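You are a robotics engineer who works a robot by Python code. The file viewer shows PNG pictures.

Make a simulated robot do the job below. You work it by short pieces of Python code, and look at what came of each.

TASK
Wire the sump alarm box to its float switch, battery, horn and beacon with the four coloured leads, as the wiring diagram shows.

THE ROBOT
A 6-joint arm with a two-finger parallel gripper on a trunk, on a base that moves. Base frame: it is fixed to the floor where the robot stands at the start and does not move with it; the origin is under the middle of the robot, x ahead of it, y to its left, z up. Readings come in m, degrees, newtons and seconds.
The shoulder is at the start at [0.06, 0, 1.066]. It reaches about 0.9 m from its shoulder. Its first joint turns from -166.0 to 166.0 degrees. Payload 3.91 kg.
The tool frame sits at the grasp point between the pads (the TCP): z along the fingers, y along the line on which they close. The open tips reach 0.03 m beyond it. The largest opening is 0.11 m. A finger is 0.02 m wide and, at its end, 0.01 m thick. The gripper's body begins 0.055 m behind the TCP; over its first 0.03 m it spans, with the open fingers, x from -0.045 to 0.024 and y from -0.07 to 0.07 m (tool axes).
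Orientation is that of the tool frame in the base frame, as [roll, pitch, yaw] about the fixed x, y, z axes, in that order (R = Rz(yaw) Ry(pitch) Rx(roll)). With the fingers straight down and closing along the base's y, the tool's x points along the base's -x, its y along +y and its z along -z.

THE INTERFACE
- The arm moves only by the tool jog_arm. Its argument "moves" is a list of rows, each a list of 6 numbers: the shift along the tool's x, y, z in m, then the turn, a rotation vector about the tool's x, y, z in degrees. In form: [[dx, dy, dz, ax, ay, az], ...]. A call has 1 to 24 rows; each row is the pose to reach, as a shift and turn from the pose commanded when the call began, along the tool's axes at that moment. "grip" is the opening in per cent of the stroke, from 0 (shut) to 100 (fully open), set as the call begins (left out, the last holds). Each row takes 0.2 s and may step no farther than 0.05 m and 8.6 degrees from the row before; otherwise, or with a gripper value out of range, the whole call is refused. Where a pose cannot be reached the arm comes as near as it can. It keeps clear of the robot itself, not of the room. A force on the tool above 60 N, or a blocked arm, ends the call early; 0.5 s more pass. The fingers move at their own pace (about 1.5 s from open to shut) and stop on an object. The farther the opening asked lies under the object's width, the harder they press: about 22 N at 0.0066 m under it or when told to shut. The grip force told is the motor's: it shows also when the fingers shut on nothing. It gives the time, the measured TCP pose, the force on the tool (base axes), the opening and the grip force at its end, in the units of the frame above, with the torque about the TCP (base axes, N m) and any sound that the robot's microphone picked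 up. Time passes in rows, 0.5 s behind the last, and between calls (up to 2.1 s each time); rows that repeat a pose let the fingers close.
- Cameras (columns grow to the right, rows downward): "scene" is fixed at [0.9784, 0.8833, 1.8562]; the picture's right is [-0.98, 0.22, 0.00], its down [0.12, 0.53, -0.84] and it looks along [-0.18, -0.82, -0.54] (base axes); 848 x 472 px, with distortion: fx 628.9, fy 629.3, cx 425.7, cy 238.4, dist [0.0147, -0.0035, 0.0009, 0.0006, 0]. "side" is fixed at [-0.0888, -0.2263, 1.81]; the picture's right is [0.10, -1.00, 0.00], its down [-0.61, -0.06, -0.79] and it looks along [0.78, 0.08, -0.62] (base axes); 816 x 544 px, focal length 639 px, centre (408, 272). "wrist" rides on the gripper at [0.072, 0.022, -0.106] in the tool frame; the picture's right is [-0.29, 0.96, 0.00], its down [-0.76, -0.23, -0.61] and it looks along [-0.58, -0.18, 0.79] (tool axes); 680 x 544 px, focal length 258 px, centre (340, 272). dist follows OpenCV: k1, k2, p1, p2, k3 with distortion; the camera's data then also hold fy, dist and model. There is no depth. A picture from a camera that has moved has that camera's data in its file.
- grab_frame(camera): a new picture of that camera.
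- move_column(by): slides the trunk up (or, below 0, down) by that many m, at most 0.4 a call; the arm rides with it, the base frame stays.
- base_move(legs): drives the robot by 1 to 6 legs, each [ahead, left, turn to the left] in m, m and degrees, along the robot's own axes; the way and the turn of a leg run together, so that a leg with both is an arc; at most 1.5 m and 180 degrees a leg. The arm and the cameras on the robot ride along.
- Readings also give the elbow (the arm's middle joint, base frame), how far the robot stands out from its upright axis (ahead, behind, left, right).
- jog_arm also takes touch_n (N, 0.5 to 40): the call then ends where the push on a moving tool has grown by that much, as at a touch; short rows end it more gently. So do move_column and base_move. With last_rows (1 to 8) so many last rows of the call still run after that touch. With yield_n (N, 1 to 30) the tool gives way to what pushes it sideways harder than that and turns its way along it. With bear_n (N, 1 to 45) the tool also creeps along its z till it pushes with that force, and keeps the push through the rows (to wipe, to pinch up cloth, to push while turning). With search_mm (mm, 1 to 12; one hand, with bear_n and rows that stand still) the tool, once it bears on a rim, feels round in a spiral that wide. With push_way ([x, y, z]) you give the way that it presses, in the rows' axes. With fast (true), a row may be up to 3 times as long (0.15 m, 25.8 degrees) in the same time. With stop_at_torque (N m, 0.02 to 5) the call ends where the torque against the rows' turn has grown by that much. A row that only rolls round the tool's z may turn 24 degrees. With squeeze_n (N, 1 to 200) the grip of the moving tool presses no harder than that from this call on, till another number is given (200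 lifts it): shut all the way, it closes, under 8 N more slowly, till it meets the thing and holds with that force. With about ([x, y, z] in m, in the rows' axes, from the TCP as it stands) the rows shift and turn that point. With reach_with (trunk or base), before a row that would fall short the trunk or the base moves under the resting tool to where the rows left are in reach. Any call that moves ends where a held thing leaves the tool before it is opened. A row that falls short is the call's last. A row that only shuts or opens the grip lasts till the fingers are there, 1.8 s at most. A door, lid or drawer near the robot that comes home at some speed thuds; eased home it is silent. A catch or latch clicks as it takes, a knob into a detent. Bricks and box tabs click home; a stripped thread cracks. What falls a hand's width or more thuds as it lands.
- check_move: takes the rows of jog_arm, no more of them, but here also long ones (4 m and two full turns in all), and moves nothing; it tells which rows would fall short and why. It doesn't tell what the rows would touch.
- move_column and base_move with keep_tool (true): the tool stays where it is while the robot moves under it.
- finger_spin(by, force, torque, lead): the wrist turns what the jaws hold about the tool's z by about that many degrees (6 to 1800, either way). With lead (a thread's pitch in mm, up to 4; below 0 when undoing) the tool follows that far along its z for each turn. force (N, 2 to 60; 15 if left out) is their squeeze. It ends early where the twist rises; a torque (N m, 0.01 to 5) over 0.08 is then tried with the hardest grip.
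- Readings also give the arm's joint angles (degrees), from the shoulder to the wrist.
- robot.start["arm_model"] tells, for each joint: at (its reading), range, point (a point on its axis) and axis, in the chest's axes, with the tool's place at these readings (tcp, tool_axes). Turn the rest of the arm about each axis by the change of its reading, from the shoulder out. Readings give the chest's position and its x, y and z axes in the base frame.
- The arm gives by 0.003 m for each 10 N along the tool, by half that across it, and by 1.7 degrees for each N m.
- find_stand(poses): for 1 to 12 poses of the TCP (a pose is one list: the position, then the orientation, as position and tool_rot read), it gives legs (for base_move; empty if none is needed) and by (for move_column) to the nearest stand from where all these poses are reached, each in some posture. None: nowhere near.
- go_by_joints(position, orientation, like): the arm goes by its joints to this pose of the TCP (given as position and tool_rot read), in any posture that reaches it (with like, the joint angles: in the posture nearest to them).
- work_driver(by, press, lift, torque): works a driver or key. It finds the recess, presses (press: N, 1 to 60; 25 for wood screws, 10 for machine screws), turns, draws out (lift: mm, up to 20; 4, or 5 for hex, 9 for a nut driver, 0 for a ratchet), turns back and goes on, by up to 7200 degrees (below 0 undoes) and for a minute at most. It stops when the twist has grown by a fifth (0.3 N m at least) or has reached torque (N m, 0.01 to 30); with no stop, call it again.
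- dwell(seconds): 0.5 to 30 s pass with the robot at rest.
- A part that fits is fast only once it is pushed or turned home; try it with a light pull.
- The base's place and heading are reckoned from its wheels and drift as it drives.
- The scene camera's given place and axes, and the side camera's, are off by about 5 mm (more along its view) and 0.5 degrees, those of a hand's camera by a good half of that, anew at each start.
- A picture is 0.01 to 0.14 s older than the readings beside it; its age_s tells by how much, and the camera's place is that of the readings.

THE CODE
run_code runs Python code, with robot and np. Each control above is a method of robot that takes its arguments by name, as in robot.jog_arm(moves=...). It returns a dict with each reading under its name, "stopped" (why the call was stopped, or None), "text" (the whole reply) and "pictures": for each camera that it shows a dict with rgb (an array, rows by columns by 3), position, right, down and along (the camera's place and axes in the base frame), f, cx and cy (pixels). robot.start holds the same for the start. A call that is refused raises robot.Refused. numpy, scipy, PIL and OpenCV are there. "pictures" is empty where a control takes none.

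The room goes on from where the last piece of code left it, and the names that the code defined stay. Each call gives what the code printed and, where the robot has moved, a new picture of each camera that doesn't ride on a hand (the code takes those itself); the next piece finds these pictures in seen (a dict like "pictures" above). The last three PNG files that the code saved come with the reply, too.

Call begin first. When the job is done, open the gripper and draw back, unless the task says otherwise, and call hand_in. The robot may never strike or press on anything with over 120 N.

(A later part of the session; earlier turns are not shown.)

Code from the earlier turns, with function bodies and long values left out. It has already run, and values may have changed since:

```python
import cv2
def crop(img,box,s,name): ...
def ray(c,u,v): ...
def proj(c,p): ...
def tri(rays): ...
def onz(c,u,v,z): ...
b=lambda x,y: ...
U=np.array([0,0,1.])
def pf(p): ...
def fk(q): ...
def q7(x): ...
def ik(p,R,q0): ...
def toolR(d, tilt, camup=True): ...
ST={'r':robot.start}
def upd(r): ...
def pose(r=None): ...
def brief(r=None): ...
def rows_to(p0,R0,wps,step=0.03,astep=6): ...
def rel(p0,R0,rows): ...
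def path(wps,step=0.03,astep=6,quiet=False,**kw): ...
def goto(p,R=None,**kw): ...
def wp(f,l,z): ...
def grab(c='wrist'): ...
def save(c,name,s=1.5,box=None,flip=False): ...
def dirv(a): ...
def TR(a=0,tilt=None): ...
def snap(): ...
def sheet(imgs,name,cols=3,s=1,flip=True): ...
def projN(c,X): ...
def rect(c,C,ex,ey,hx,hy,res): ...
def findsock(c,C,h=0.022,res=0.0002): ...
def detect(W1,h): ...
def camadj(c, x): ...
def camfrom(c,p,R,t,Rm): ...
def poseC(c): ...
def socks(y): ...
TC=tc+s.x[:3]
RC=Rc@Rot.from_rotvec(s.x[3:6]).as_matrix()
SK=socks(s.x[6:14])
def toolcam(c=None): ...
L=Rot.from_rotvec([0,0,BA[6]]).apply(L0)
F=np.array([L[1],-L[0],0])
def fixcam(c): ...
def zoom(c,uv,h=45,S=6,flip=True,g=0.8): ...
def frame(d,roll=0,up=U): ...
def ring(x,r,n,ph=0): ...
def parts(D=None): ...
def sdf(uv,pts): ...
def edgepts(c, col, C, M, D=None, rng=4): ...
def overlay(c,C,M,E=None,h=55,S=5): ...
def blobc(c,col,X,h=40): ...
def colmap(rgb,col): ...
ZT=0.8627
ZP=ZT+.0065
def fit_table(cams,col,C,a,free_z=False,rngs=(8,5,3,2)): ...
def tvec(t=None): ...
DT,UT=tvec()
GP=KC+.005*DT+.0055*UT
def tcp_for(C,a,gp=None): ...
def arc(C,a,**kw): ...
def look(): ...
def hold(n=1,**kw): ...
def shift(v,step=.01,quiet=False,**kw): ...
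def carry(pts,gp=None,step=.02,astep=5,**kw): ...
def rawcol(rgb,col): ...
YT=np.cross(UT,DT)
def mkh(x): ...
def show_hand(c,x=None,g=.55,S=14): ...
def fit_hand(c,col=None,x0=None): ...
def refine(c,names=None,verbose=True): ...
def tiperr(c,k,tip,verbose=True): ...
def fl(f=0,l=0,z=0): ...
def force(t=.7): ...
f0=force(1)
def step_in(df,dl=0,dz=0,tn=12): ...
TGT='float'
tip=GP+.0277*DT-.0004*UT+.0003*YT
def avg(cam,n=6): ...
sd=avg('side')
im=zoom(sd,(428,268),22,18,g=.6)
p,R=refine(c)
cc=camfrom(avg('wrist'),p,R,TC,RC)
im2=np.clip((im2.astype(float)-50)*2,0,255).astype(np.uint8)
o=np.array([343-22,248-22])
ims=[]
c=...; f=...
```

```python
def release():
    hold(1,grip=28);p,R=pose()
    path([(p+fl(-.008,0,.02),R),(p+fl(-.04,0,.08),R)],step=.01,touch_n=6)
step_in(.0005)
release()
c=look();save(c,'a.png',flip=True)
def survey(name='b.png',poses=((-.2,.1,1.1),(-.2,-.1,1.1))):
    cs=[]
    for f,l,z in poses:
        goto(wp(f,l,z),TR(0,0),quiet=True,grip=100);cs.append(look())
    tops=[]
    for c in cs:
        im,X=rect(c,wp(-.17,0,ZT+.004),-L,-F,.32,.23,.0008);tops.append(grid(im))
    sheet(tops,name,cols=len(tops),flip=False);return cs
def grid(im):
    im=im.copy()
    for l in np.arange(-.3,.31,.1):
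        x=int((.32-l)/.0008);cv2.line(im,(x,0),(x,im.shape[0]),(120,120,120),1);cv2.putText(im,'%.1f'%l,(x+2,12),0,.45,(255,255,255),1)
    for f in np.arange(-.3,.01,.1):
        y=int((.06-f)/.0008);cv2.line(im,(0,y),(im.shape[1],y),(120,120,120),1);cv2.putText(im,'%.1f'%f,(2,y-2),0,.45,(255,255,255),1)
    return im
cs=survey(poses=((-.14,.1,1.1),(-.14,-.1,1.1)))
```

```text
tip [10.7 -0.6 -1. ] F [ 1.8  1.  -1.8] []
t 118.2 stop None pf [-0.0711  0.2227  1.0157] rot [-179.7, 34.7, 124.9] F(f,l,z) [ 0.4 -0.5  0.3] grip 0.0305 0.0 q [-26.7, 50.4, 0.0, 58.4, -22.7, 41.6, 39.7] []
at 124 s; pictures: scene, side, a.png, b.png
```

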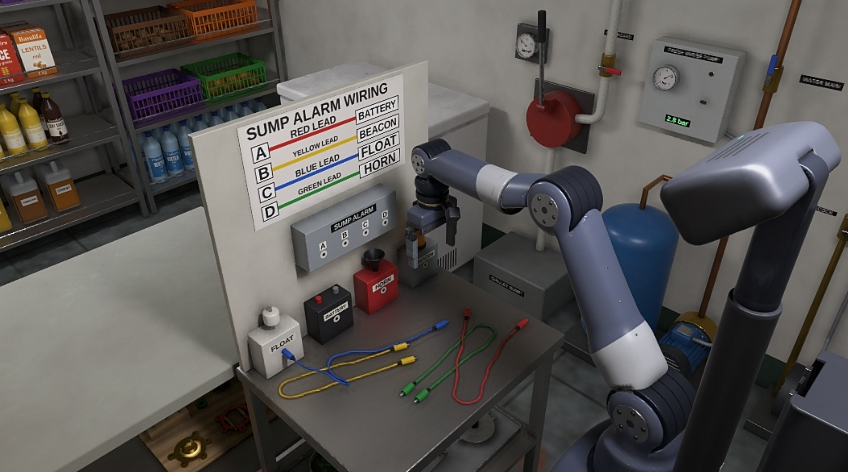

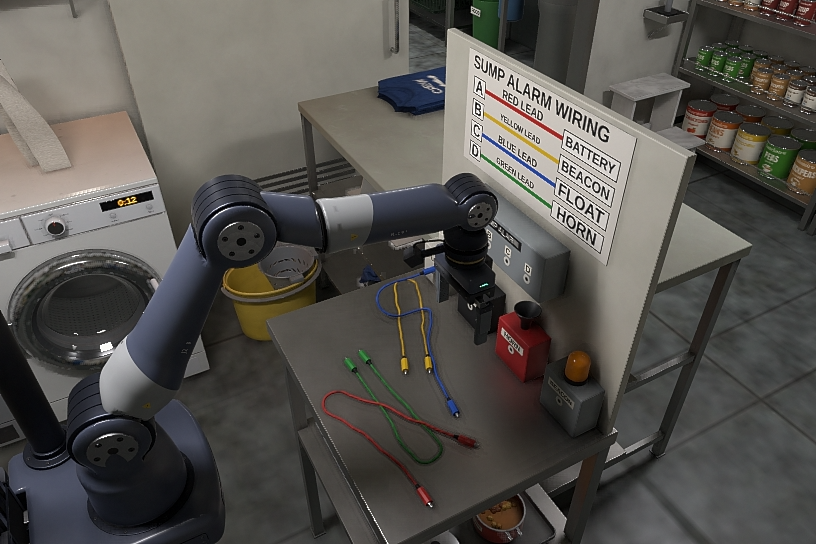

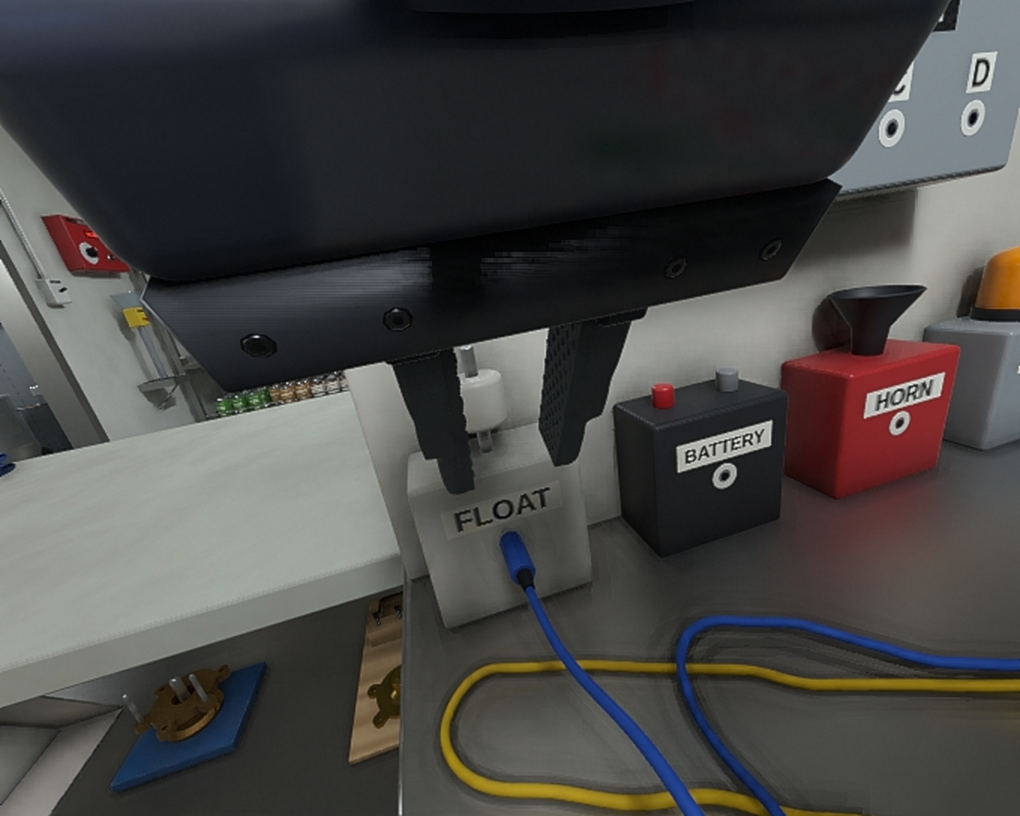

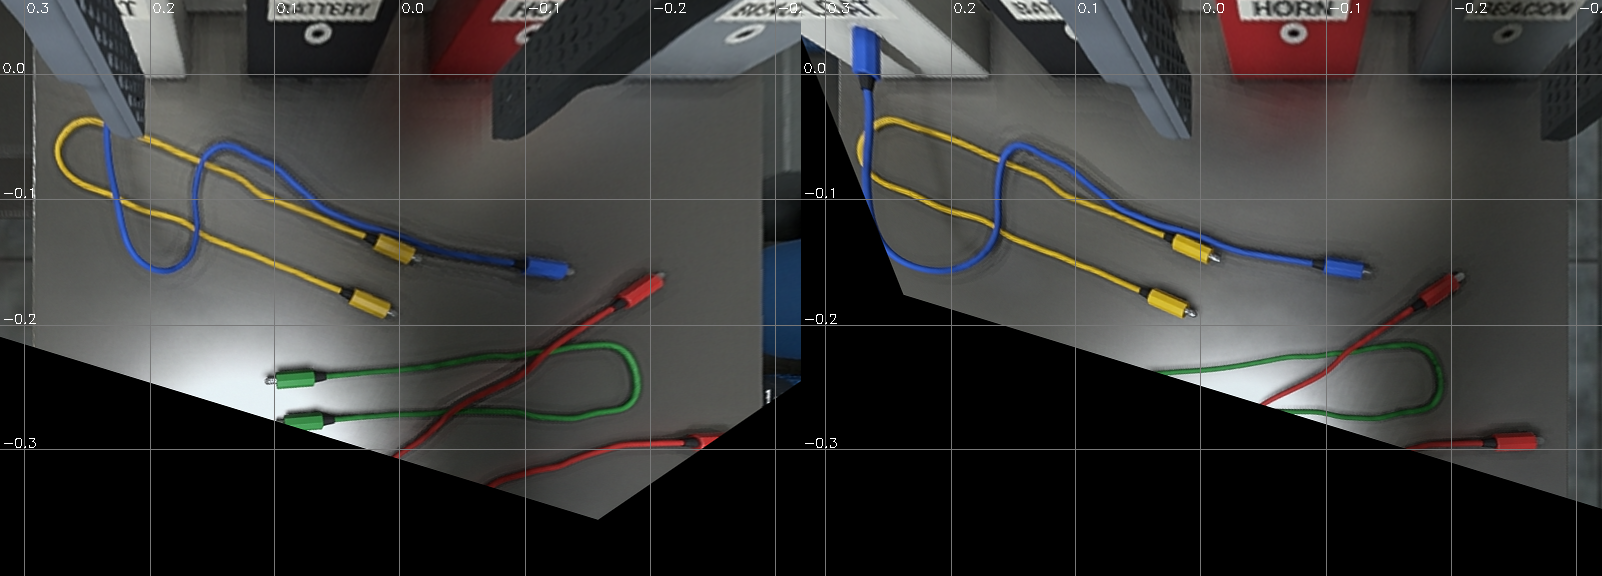

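```python
def hover(col,f,l,a,via=None,grip=27,h=.05):
    C=wp(f,l,ZP)
    p,R=tcp_for(C+h*U,a)
    wps=[(wp(*v[:3]),TR(v[3],v[4] if len(v)>4 else None)) for v in (via or [])]
    path(wps+[(p+.05*U,R)],quiet=True,grip=grip)
    goto(p,R,step=.01,touch_n=5)
    c1=look();Cb=onz(c1,*blobc(c1,col,C,16),ZP)
    C,a,ims=fit_table([c1],col,Cb,a,rngs=(6,4,3,2))
    sheet(ims,'a.png',cols=1);save(c1,'b.png',flip=True);return C,a
def grasp(C,a,col):
    p,R=tcp_for(C,a)
    r=goto(p+.012*U,R,step=.008,touch_n=4,quiet=True)
    if r['stopped']: return
    r=goto(p+.003*U,R,step=.003,touch_n=3,quiet=True)
    if r['stopped']: return
    goto(p-.004*U,R,step=.0007,touch_n=2.5)
    c0=look()
    if pose()[0][2]>0.8925: print('too high');save(c0,'a.png',4,(230,150,450,330),flip=True);return
    hold(1,grip=0);hold(3);brief()
    shift(.03*U,touch_n=4)
    c=look();x,tp=fit_hand(c);sheet([zoom(c0,(338,237),40,7,g=.6),show_hand(c,x,S=10)],'a.png',cols=2);return x,tp
C,a=hover('y',-.182,.025,-110,via=[(-.2,0,1.08,-60,20)])
```

```text
t 131.3 stop None pf [-0.1772  0.0364  0.9408] rot [179.8, 34.7, 14.1] F(f,l,z) [-1.1  0.5 -0.5] grip 0.0294 0.1 q [-17.9, 58.8, 0.0, 56.3, -26.7, 88.0, 134.8] []
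y plug [-0.1809  0.027   0.8692] ang -114.3 bias 0.14 rms 0.91 n 101
at 132 s; pictures: scene, side, a.png, b.png
```

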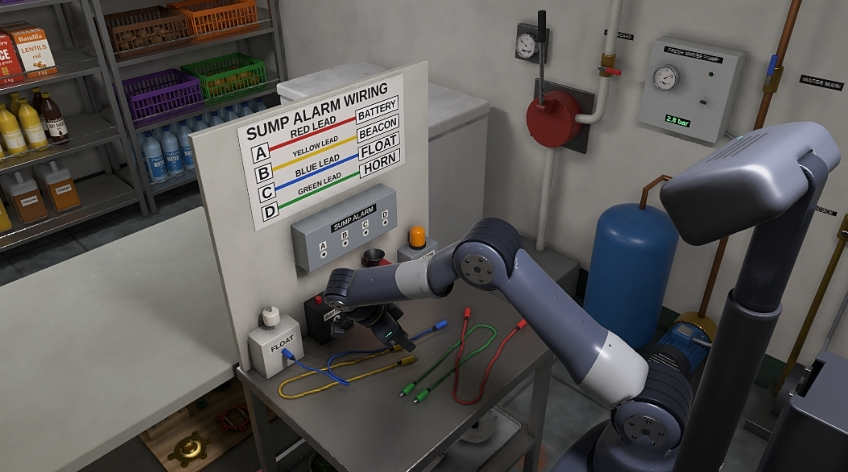

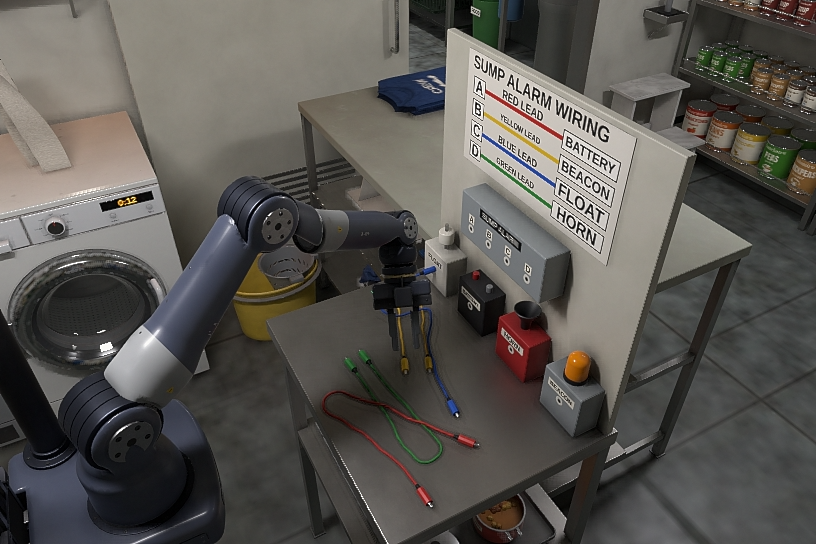

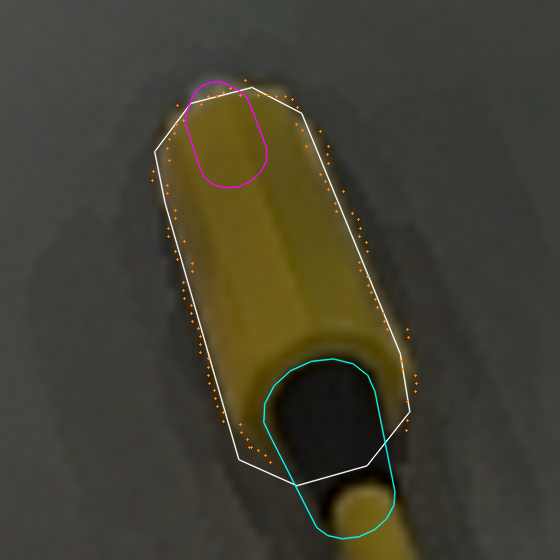

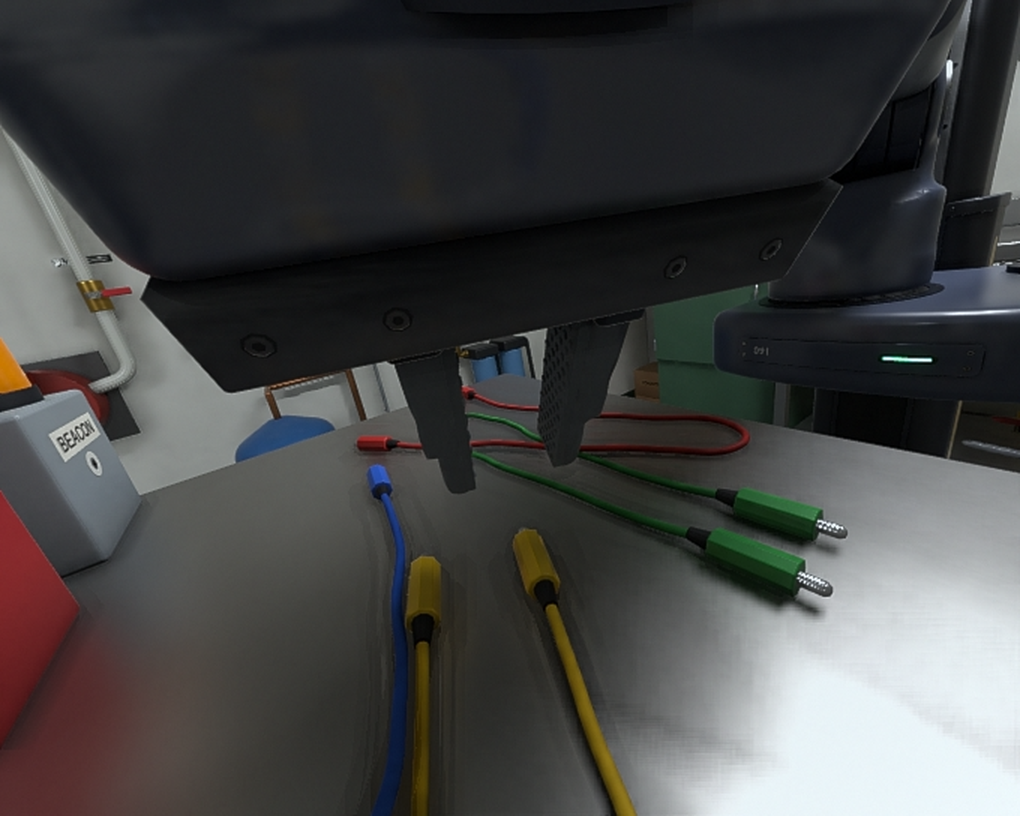

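```python
arc(C+.04*U,a,quiet=True)
xh,tp=grasp(C,a,'y')
```

```text
t 138.6 stop stopped in row 11: the force on the tool changed by as much as was asked; the commanded pose now lies on the row's line, as far along as the tool got pf [-0.1761  0.0384  0.8909] rot [-179.9, 35.0, 10.4] F(f,l,z) [-0.4  0.3 -0.2] grip 0.0294 0.0 q [-17.5, 64.8, 0.0, 54.3, -25.5, 86.2, 139.1] []
t 140.5 stop None pf [-0.1757  0.0384  0.8911] rot [180.0, 35.1, 10.6] F(f,l,z) [ 0.7 -0.1  0.6] grip 0.0126 21.9 q [-17.5, 64.8, 0.0, 54.1, -25.5, 86.3, 139.0] []
t 142.1 stop None pf [-0.1756  0.0372  0.9212] rot [-180.0, 34.9, 10.6] F(f,l,z) [ 0.7 -0.1  0. ] grip 0.0126 21.9 q [-17.5, 61.9, 0.0, 54.0, -25.4, 89.1, 137.7] []
in hand -1.380: ax,up,y mm [ 2.8 -0.4  0.4] pitch,yaw,roll [ 0.8  1.  22.7] tip [26.3 -0.   0.7]
in hand -1.379: ax,up,y mm [ 2.7 -0.3  0.4] pitch,yaw,roll [ 1.   0.9 23.1] tip [26.2  0.1  0.8]
at 143 s; pictures: scene, side, a.png
```

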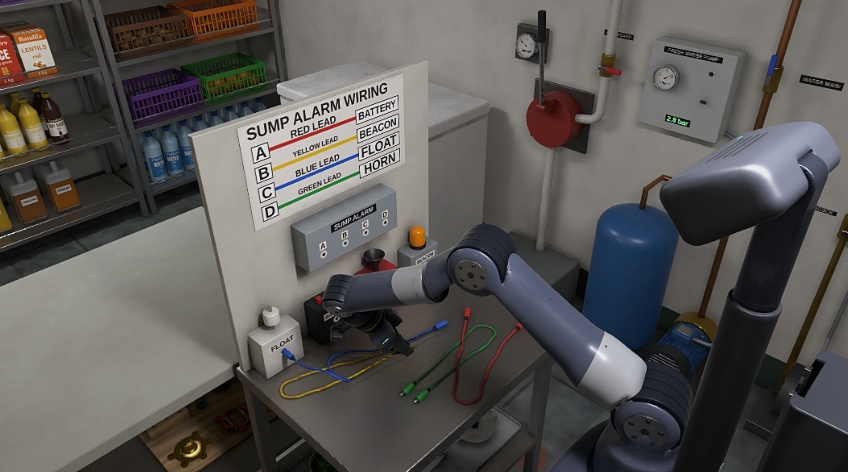

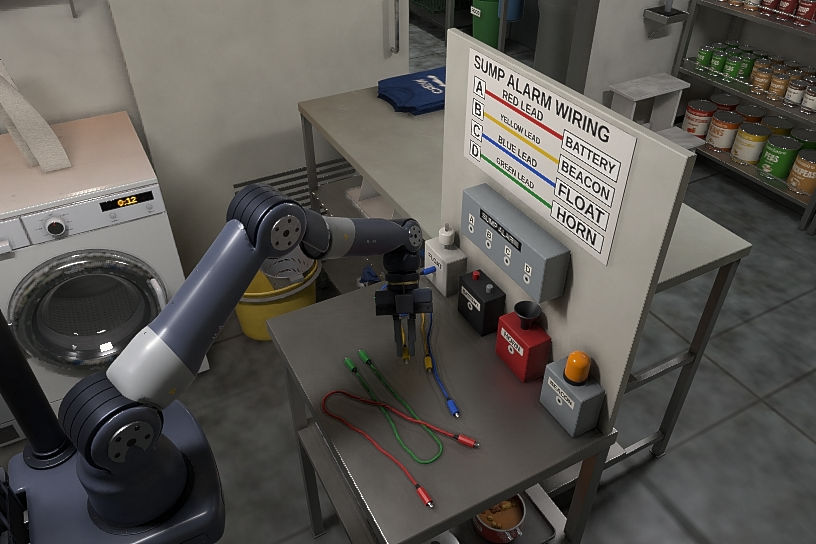

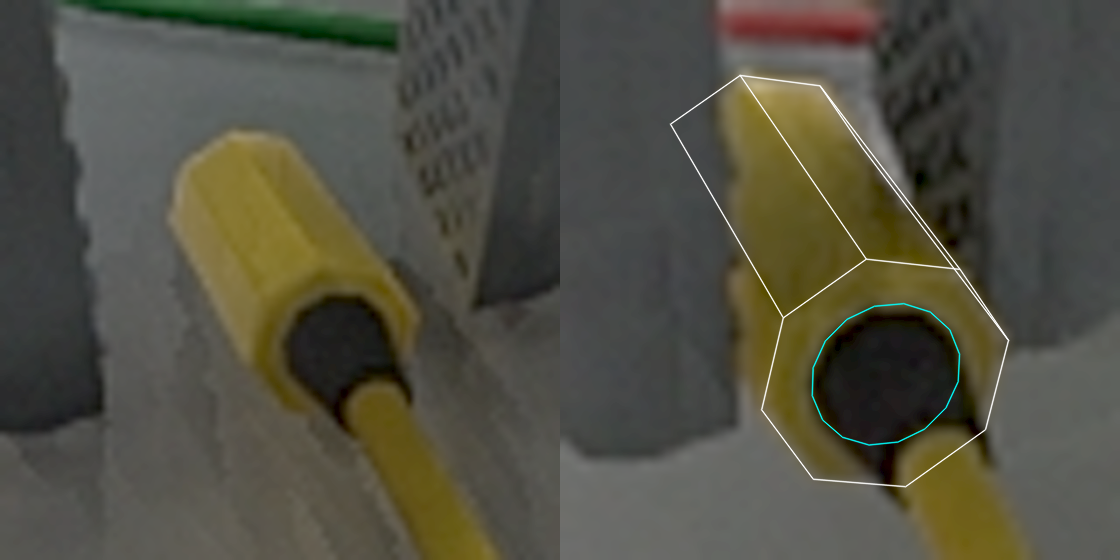

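```python
carry([(-.20,-.03,.05,-110),(-.21,-.16,.06,-90)],step=.012)
sA=grab('scene');save(sA,'a.png',3,(230,170,570,440))
```

```text
t 146.5 stop None pf [-0.2112 -0.1463  0.9454] rot [179.8, 35.1, 34.3] F(f,l,z) [-0.3 -0.2 -0.1] grip 0.0126 22.0 q [-0.8, 45.4, 0.0, 82.5, -41.6, 60.2, 115.0] []
at 147 s; pictures: scene, side, a.png
```

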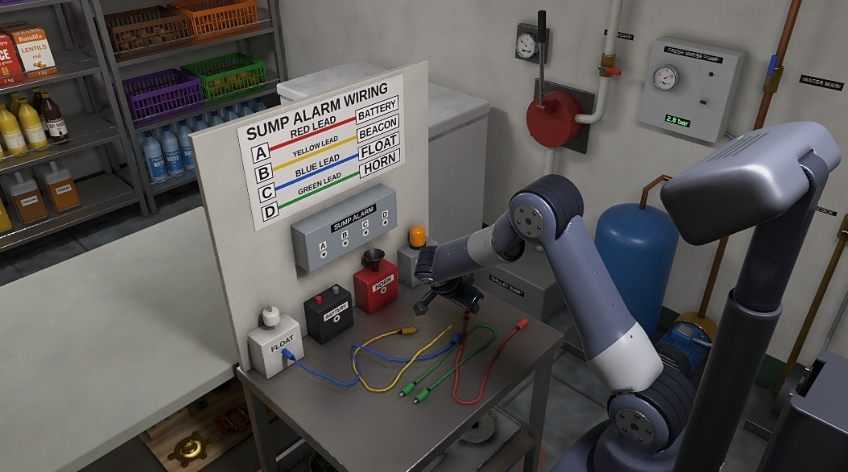

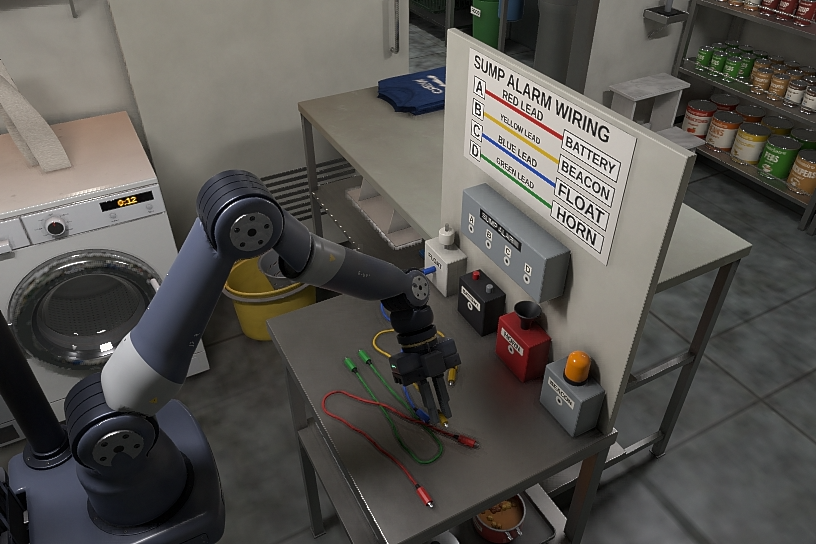

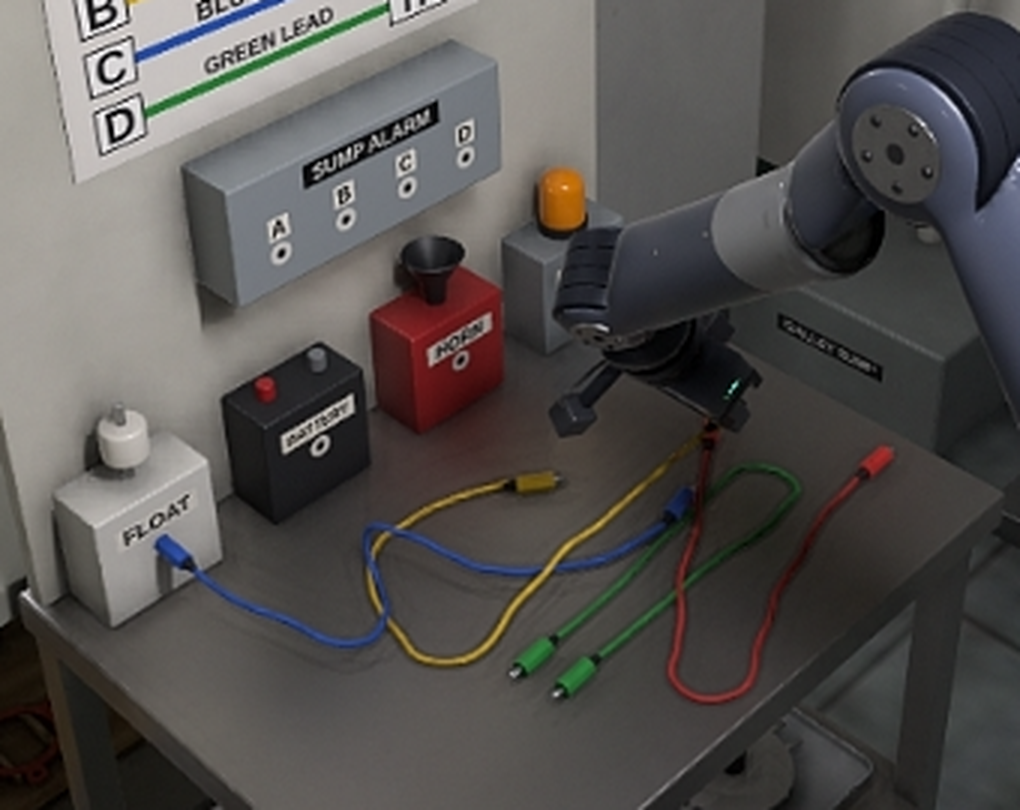

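```python
def pics(name='a.png'):
    s_=grab('scene');d_=grab('side')
    A=cv2.resize(s_['rgb'][150:450,230:570],None,fx=2.6,fy=2.6,interpolation=cv2.INTER_CUBIC);B=cv2.resize(d_['rgb'][180:520,260:630],(850,A.shape[0]),interpolation=cv2.INTER_CUBIC)
    save(np.hstack([A,B]),name,1)
carry([(-.23,-.13,.14,-85),(-.26,0.0,.26,-60),(-.26,.12,.34,-35)],step=.015)
pics()
```

```text
t 154.1 stop None pf [-0.2697  0.1266  1.2259] rot [180.0, 34.8, 89.5] F(f,l,z) [ 0.4 -1.  -0.7] grip 0.0126 21.6 q [-34.6, 15.2, 0.0, 74.8, -33.1, 78.4, 73.1] []
at 154 s; pictures: scene, side, a.png
```

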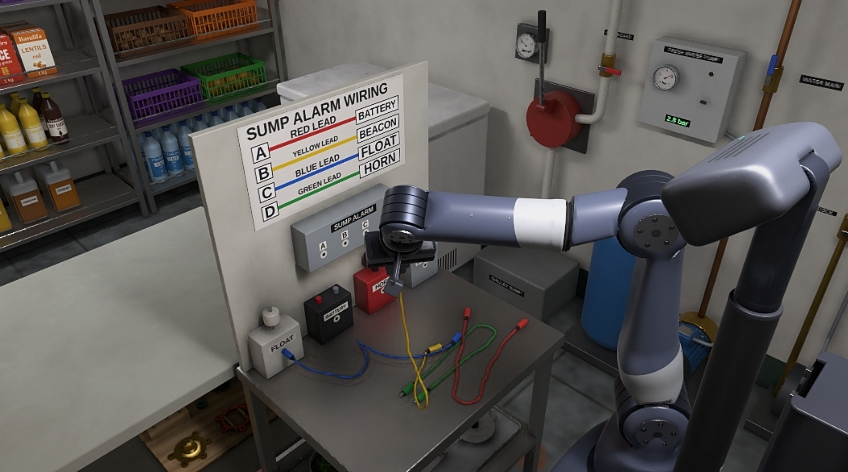

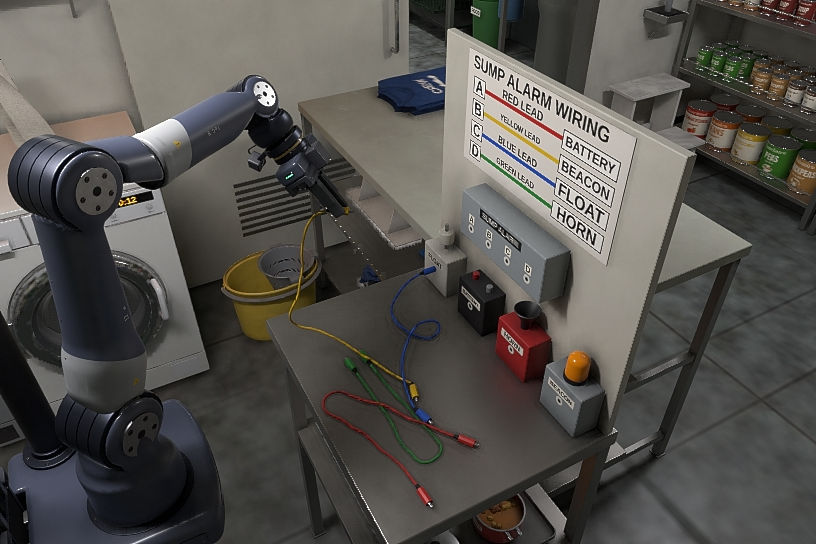

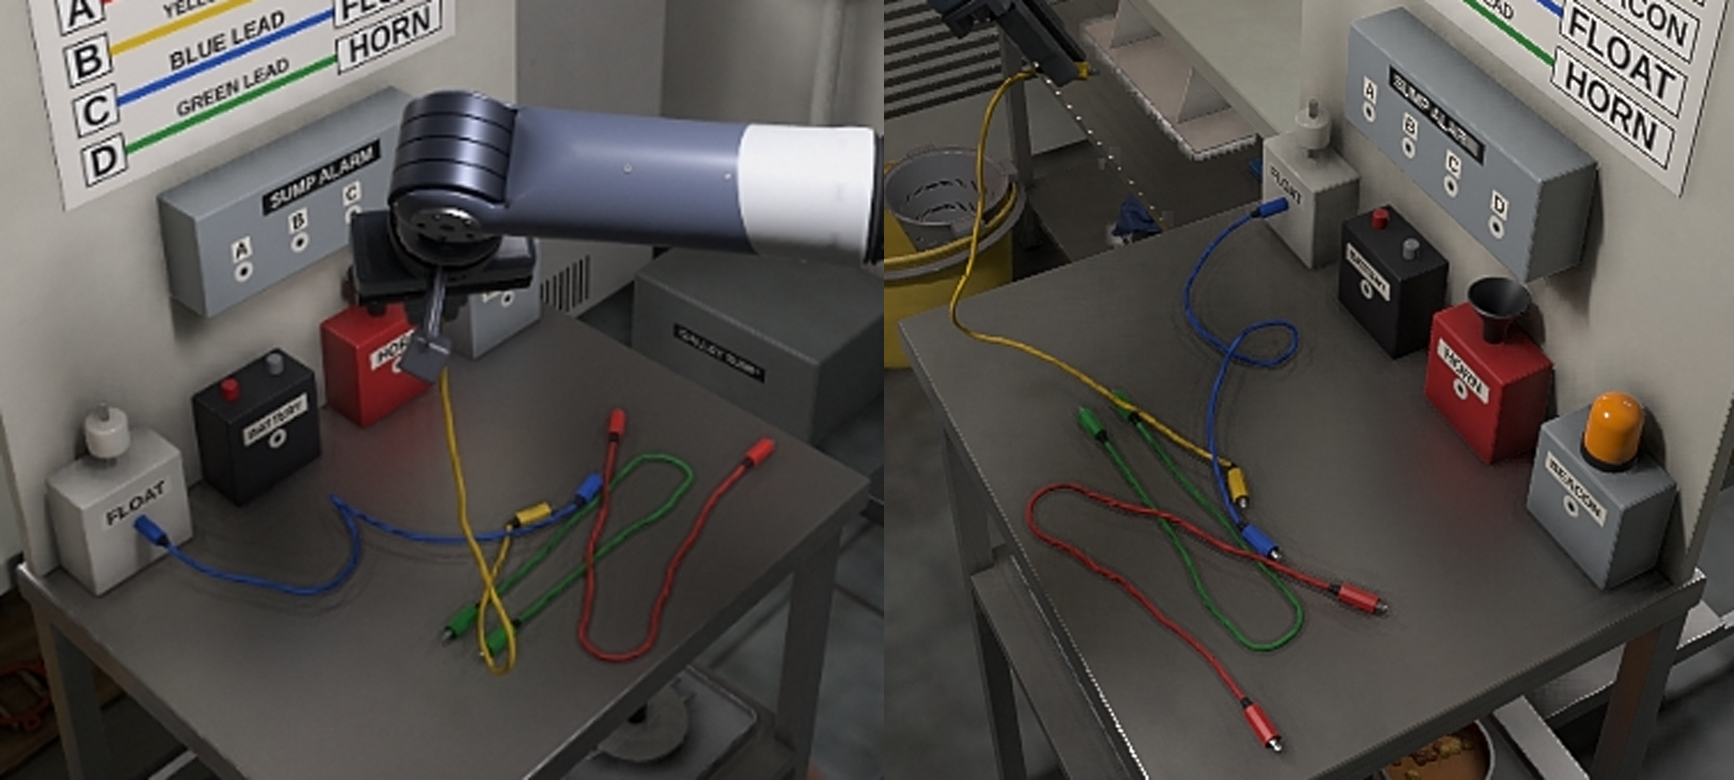

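```python
carry([(-.22,.2,.40,-30),(-.18,.24,.44,-25)],step=.01)
pics()
```

```text
t 159.4 stop None pf [-0.1932  0.2476  1.3259] rot [-179.6, 35.3, 99.6] F(f,l,z) [ 0.8  0.7 -1. ] grip 0.0126 21.9 q [-39.9, 38.6, 0.0, 24.7, -32.0, 98.7, 54.8] []
at 159 s; pictures: scene, side, a.png
```

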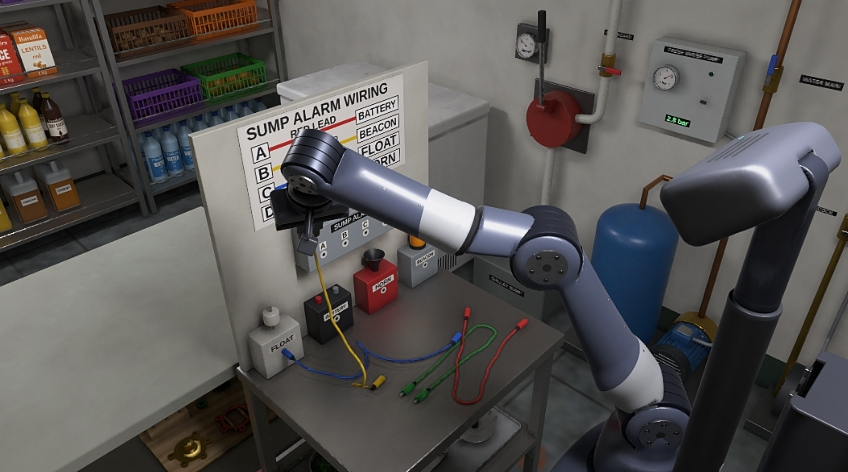

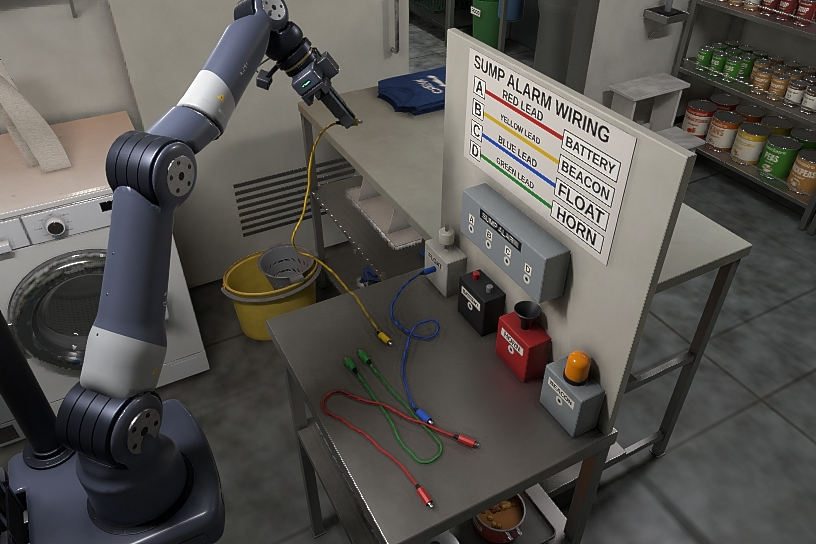

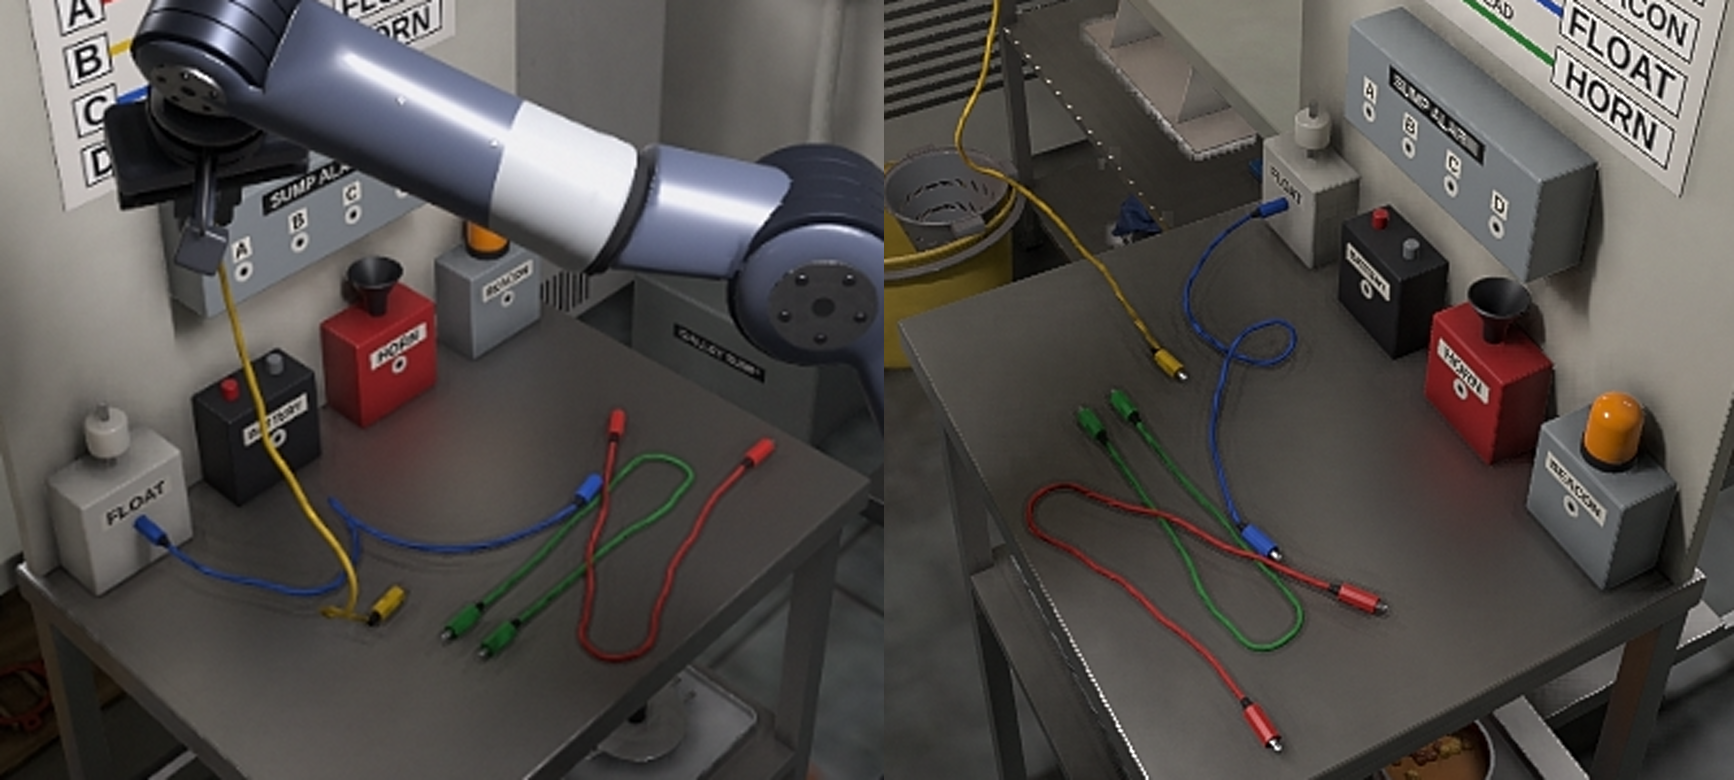

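```python
carry([(-.17,.14,.37,-10),(-.14,.06,.29,0),(-.08,.03,.24,0)],step=.012)
pics()
c=look();xh,tp=fit_hand(c);sheet([show_hand(c,xh,S=10)],'b.png',cols=1)
```

```text
t 168.1 stop None pf [-0.0906  0.0299  1.1245] rot [179.8, 34.9, 124.7] F(f,l,z) [-0.2  0.  -0.7] grip 0.0126 21.9 q [-7.4, 32.3, 0.0, 69.3, -5.7, 43.8, 10.1] []
in hand -1.370: ax,up,y mm [ 1.2 -0.2  0.6] pitch,yaw,roll [ -0.7   0.5 -23.5] tip [24.7 -0.5  0.8]
in hand -1.365: ax,up,y mm [ 1.6 -0.4  0.6] pitch,yaw,roll [-0.5  0.8 27.9] tip [25.1 -0.6  0.9]
at 169 s; pictures: scene, side, a.png, b.png
```

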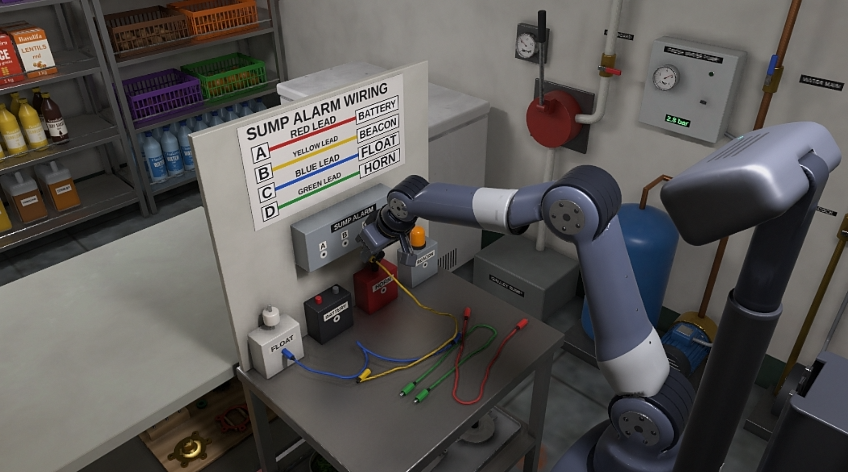

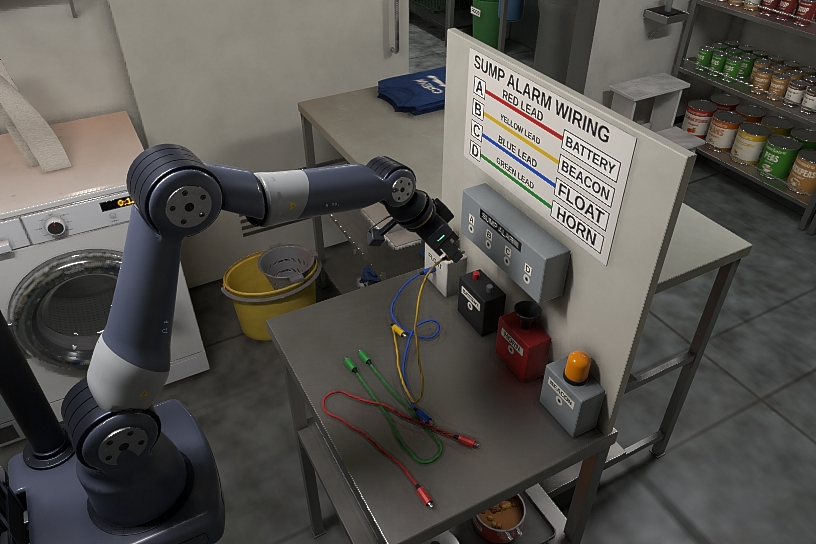

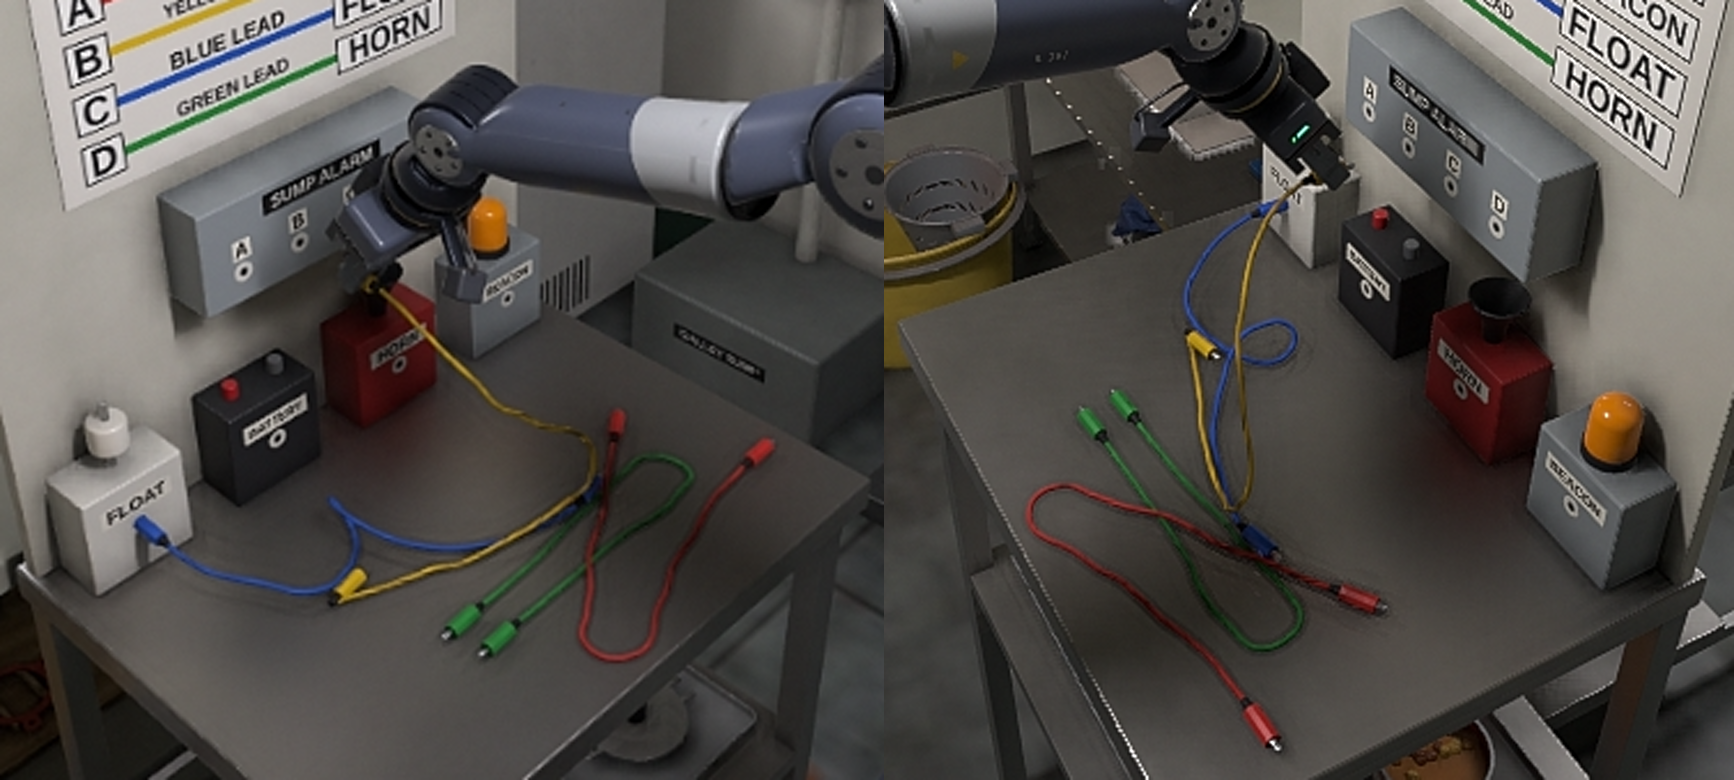

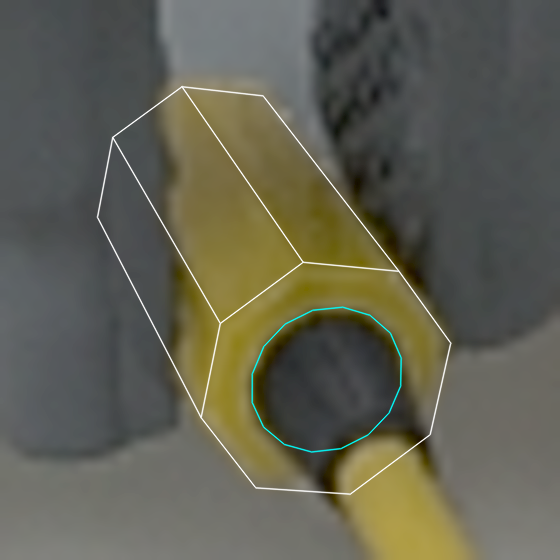

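```python
def align(k,tp,dist=.007):
    global TGT,tip,f0
    TGT=k;tip=tp
    p,R=tcp_for(SK[k]-.016*F,0,tip);r=goto(p,R,step=.008,touch_n=4,quiet=True)
    if r['stopped']: return False
    c=look();e=tiperr(c,k,tip)
    r=shift(fl(-e[0]-dist,-e[1],-e[2]),step=.004,quiet=True,touch_n=3)
    if r['stopped']: return False
    c=look();e=tiperr(c,k,tip)
    if np.hypot(e[1],e[2])>.0005:
        shift(fl(0,-e[1]*.9,-e[2]*.9),quiet=True);c=look();e=tiperr(c,k,tip)
    f0=force(1.5);return e
def step_in(df,dl=0,dz=0,tn=12):
    r=shift(fl(df,dl,dz),step=.0008,quiet=True,touch_n=tn);txt=r['text']
    f=force()-f0;txt+='\n'+ST['r']['text'];snd=[l for l in txt.split('\n') if 'heard' in l]
    c=fixcam(dict(grab(),p=pose()[0],R=pose()[1]));p,R=refine(c,verbose=False);e=p+R@tip-SK[TGT];e=np.array([e@F,e@L,e[2]])
    print('tip',np.round(e*1e3,1),'F',np.round(f,1),snd);return f,c,e,bool(snd)
cl=lambda v:float(np.clip(v*.00012,-.0004,.0004))
def push(e):
    ims=[];snapd=False
    f,c,e,s=step_in(-e[0]+.001,tn=5);ims.append(show_hand(c,S=7))
    for i in range(16):
        f,c,e,s=step_in(.0016,cl(f[1]),cl(f[2])+.0001);snapd|=s
        if i%2: ims.append(show_hand(c,S=7))
        if snapd and f[0]<-12.5: break
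        if f[0]<-16 or (f[0]<-9 and e[0]<.002) or e[0]>.015: break
    if snapd:
        print('ease')
        for i in range(8):
            f,c,e,s=step_in(-min(.003,max(.0008,(-f[0]+2.5)*.0003)),cl(f[1]),cl(f[2]))
            if f[0]>1.8: break
        step_in(.0008)
    ims.append(show_hand(c,S=7));sheet(ims,'a.png',cols=4)
    return snapd
e=align('B',GP+.0245*DT+.0008*UT+.0007*YT)
ok=push(e);print(ok)
```

```text
refine ['A', 'C', 'D', 'batt', 'horn', 'beacon'] d(f,l,z) mm [-0.3  0.3  0.1] cost 0.8
tip - socket (f,l,z) mm [-16.7   0.2   0.1] axis yaw 0.3 pitch -0.1
refine ['A', 'C', 'D', 'batt', 'horn', 'beacon'] d(f,l,z) mm [-0.5 -0.5  0.4] cost 3.0
tip - socket (f,l,z) mm [-6.8  0.   0.5] axis yaw 0.3 pitch -0.1
refine ['A', 'C', 'D', 'batt', 'horn', 'beacon'] d(f,l,z) mm [-0.8  0.3  0.3] cost 1.5
tip - socket (f,l,z) mm [-6.3 -0.1 -0.5] axis yaw 0.3 pitch -0.1
tip [-0.5  0.3  0.3] F [-0.8  3.   0.8] []
tip [ 0.6  0.3 -0. ] F [-2.6  1.4  1.1] []
tip [1.5 0.4 0. ] F [-4.3  1.4  0.7] []
tip [2.1 0.3 0. ] F [-4.5  1.9  0.1] []
tip [3.2 0.4 0. ] F [-8.5  0.2 -1.7] []
tip [3.8 0.4 0. ] F [-10.3   0.2   0.1] []
tip [6.3 0.3 0. ] F [-8.  -0.2  0.3] []
tip [ 7.7  0.3 -0.1] F [-8.4  0.9 -1.1] ['heard: snap']
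tip [ 8.1  0.3 -0. ] F [-11.2  -1.    0.2] []
tip [8.1 0.4 0.1] F [-14.    0.5   0.9] []
ease
tip [8.1 0.4 0.1] F [-8.5  0.2  0.5] []
tip [8.1 0.3 0.2] F [-2.8  0.2  0.4] []
tip [8.1 0.3 0.3] F [ 3.9  1.6 -3.5] []
tip [8.1 0.3 0.3] F [-1.3  1.  -0.6] []
True
at 200 s; pictures: scene, side, a.png
```

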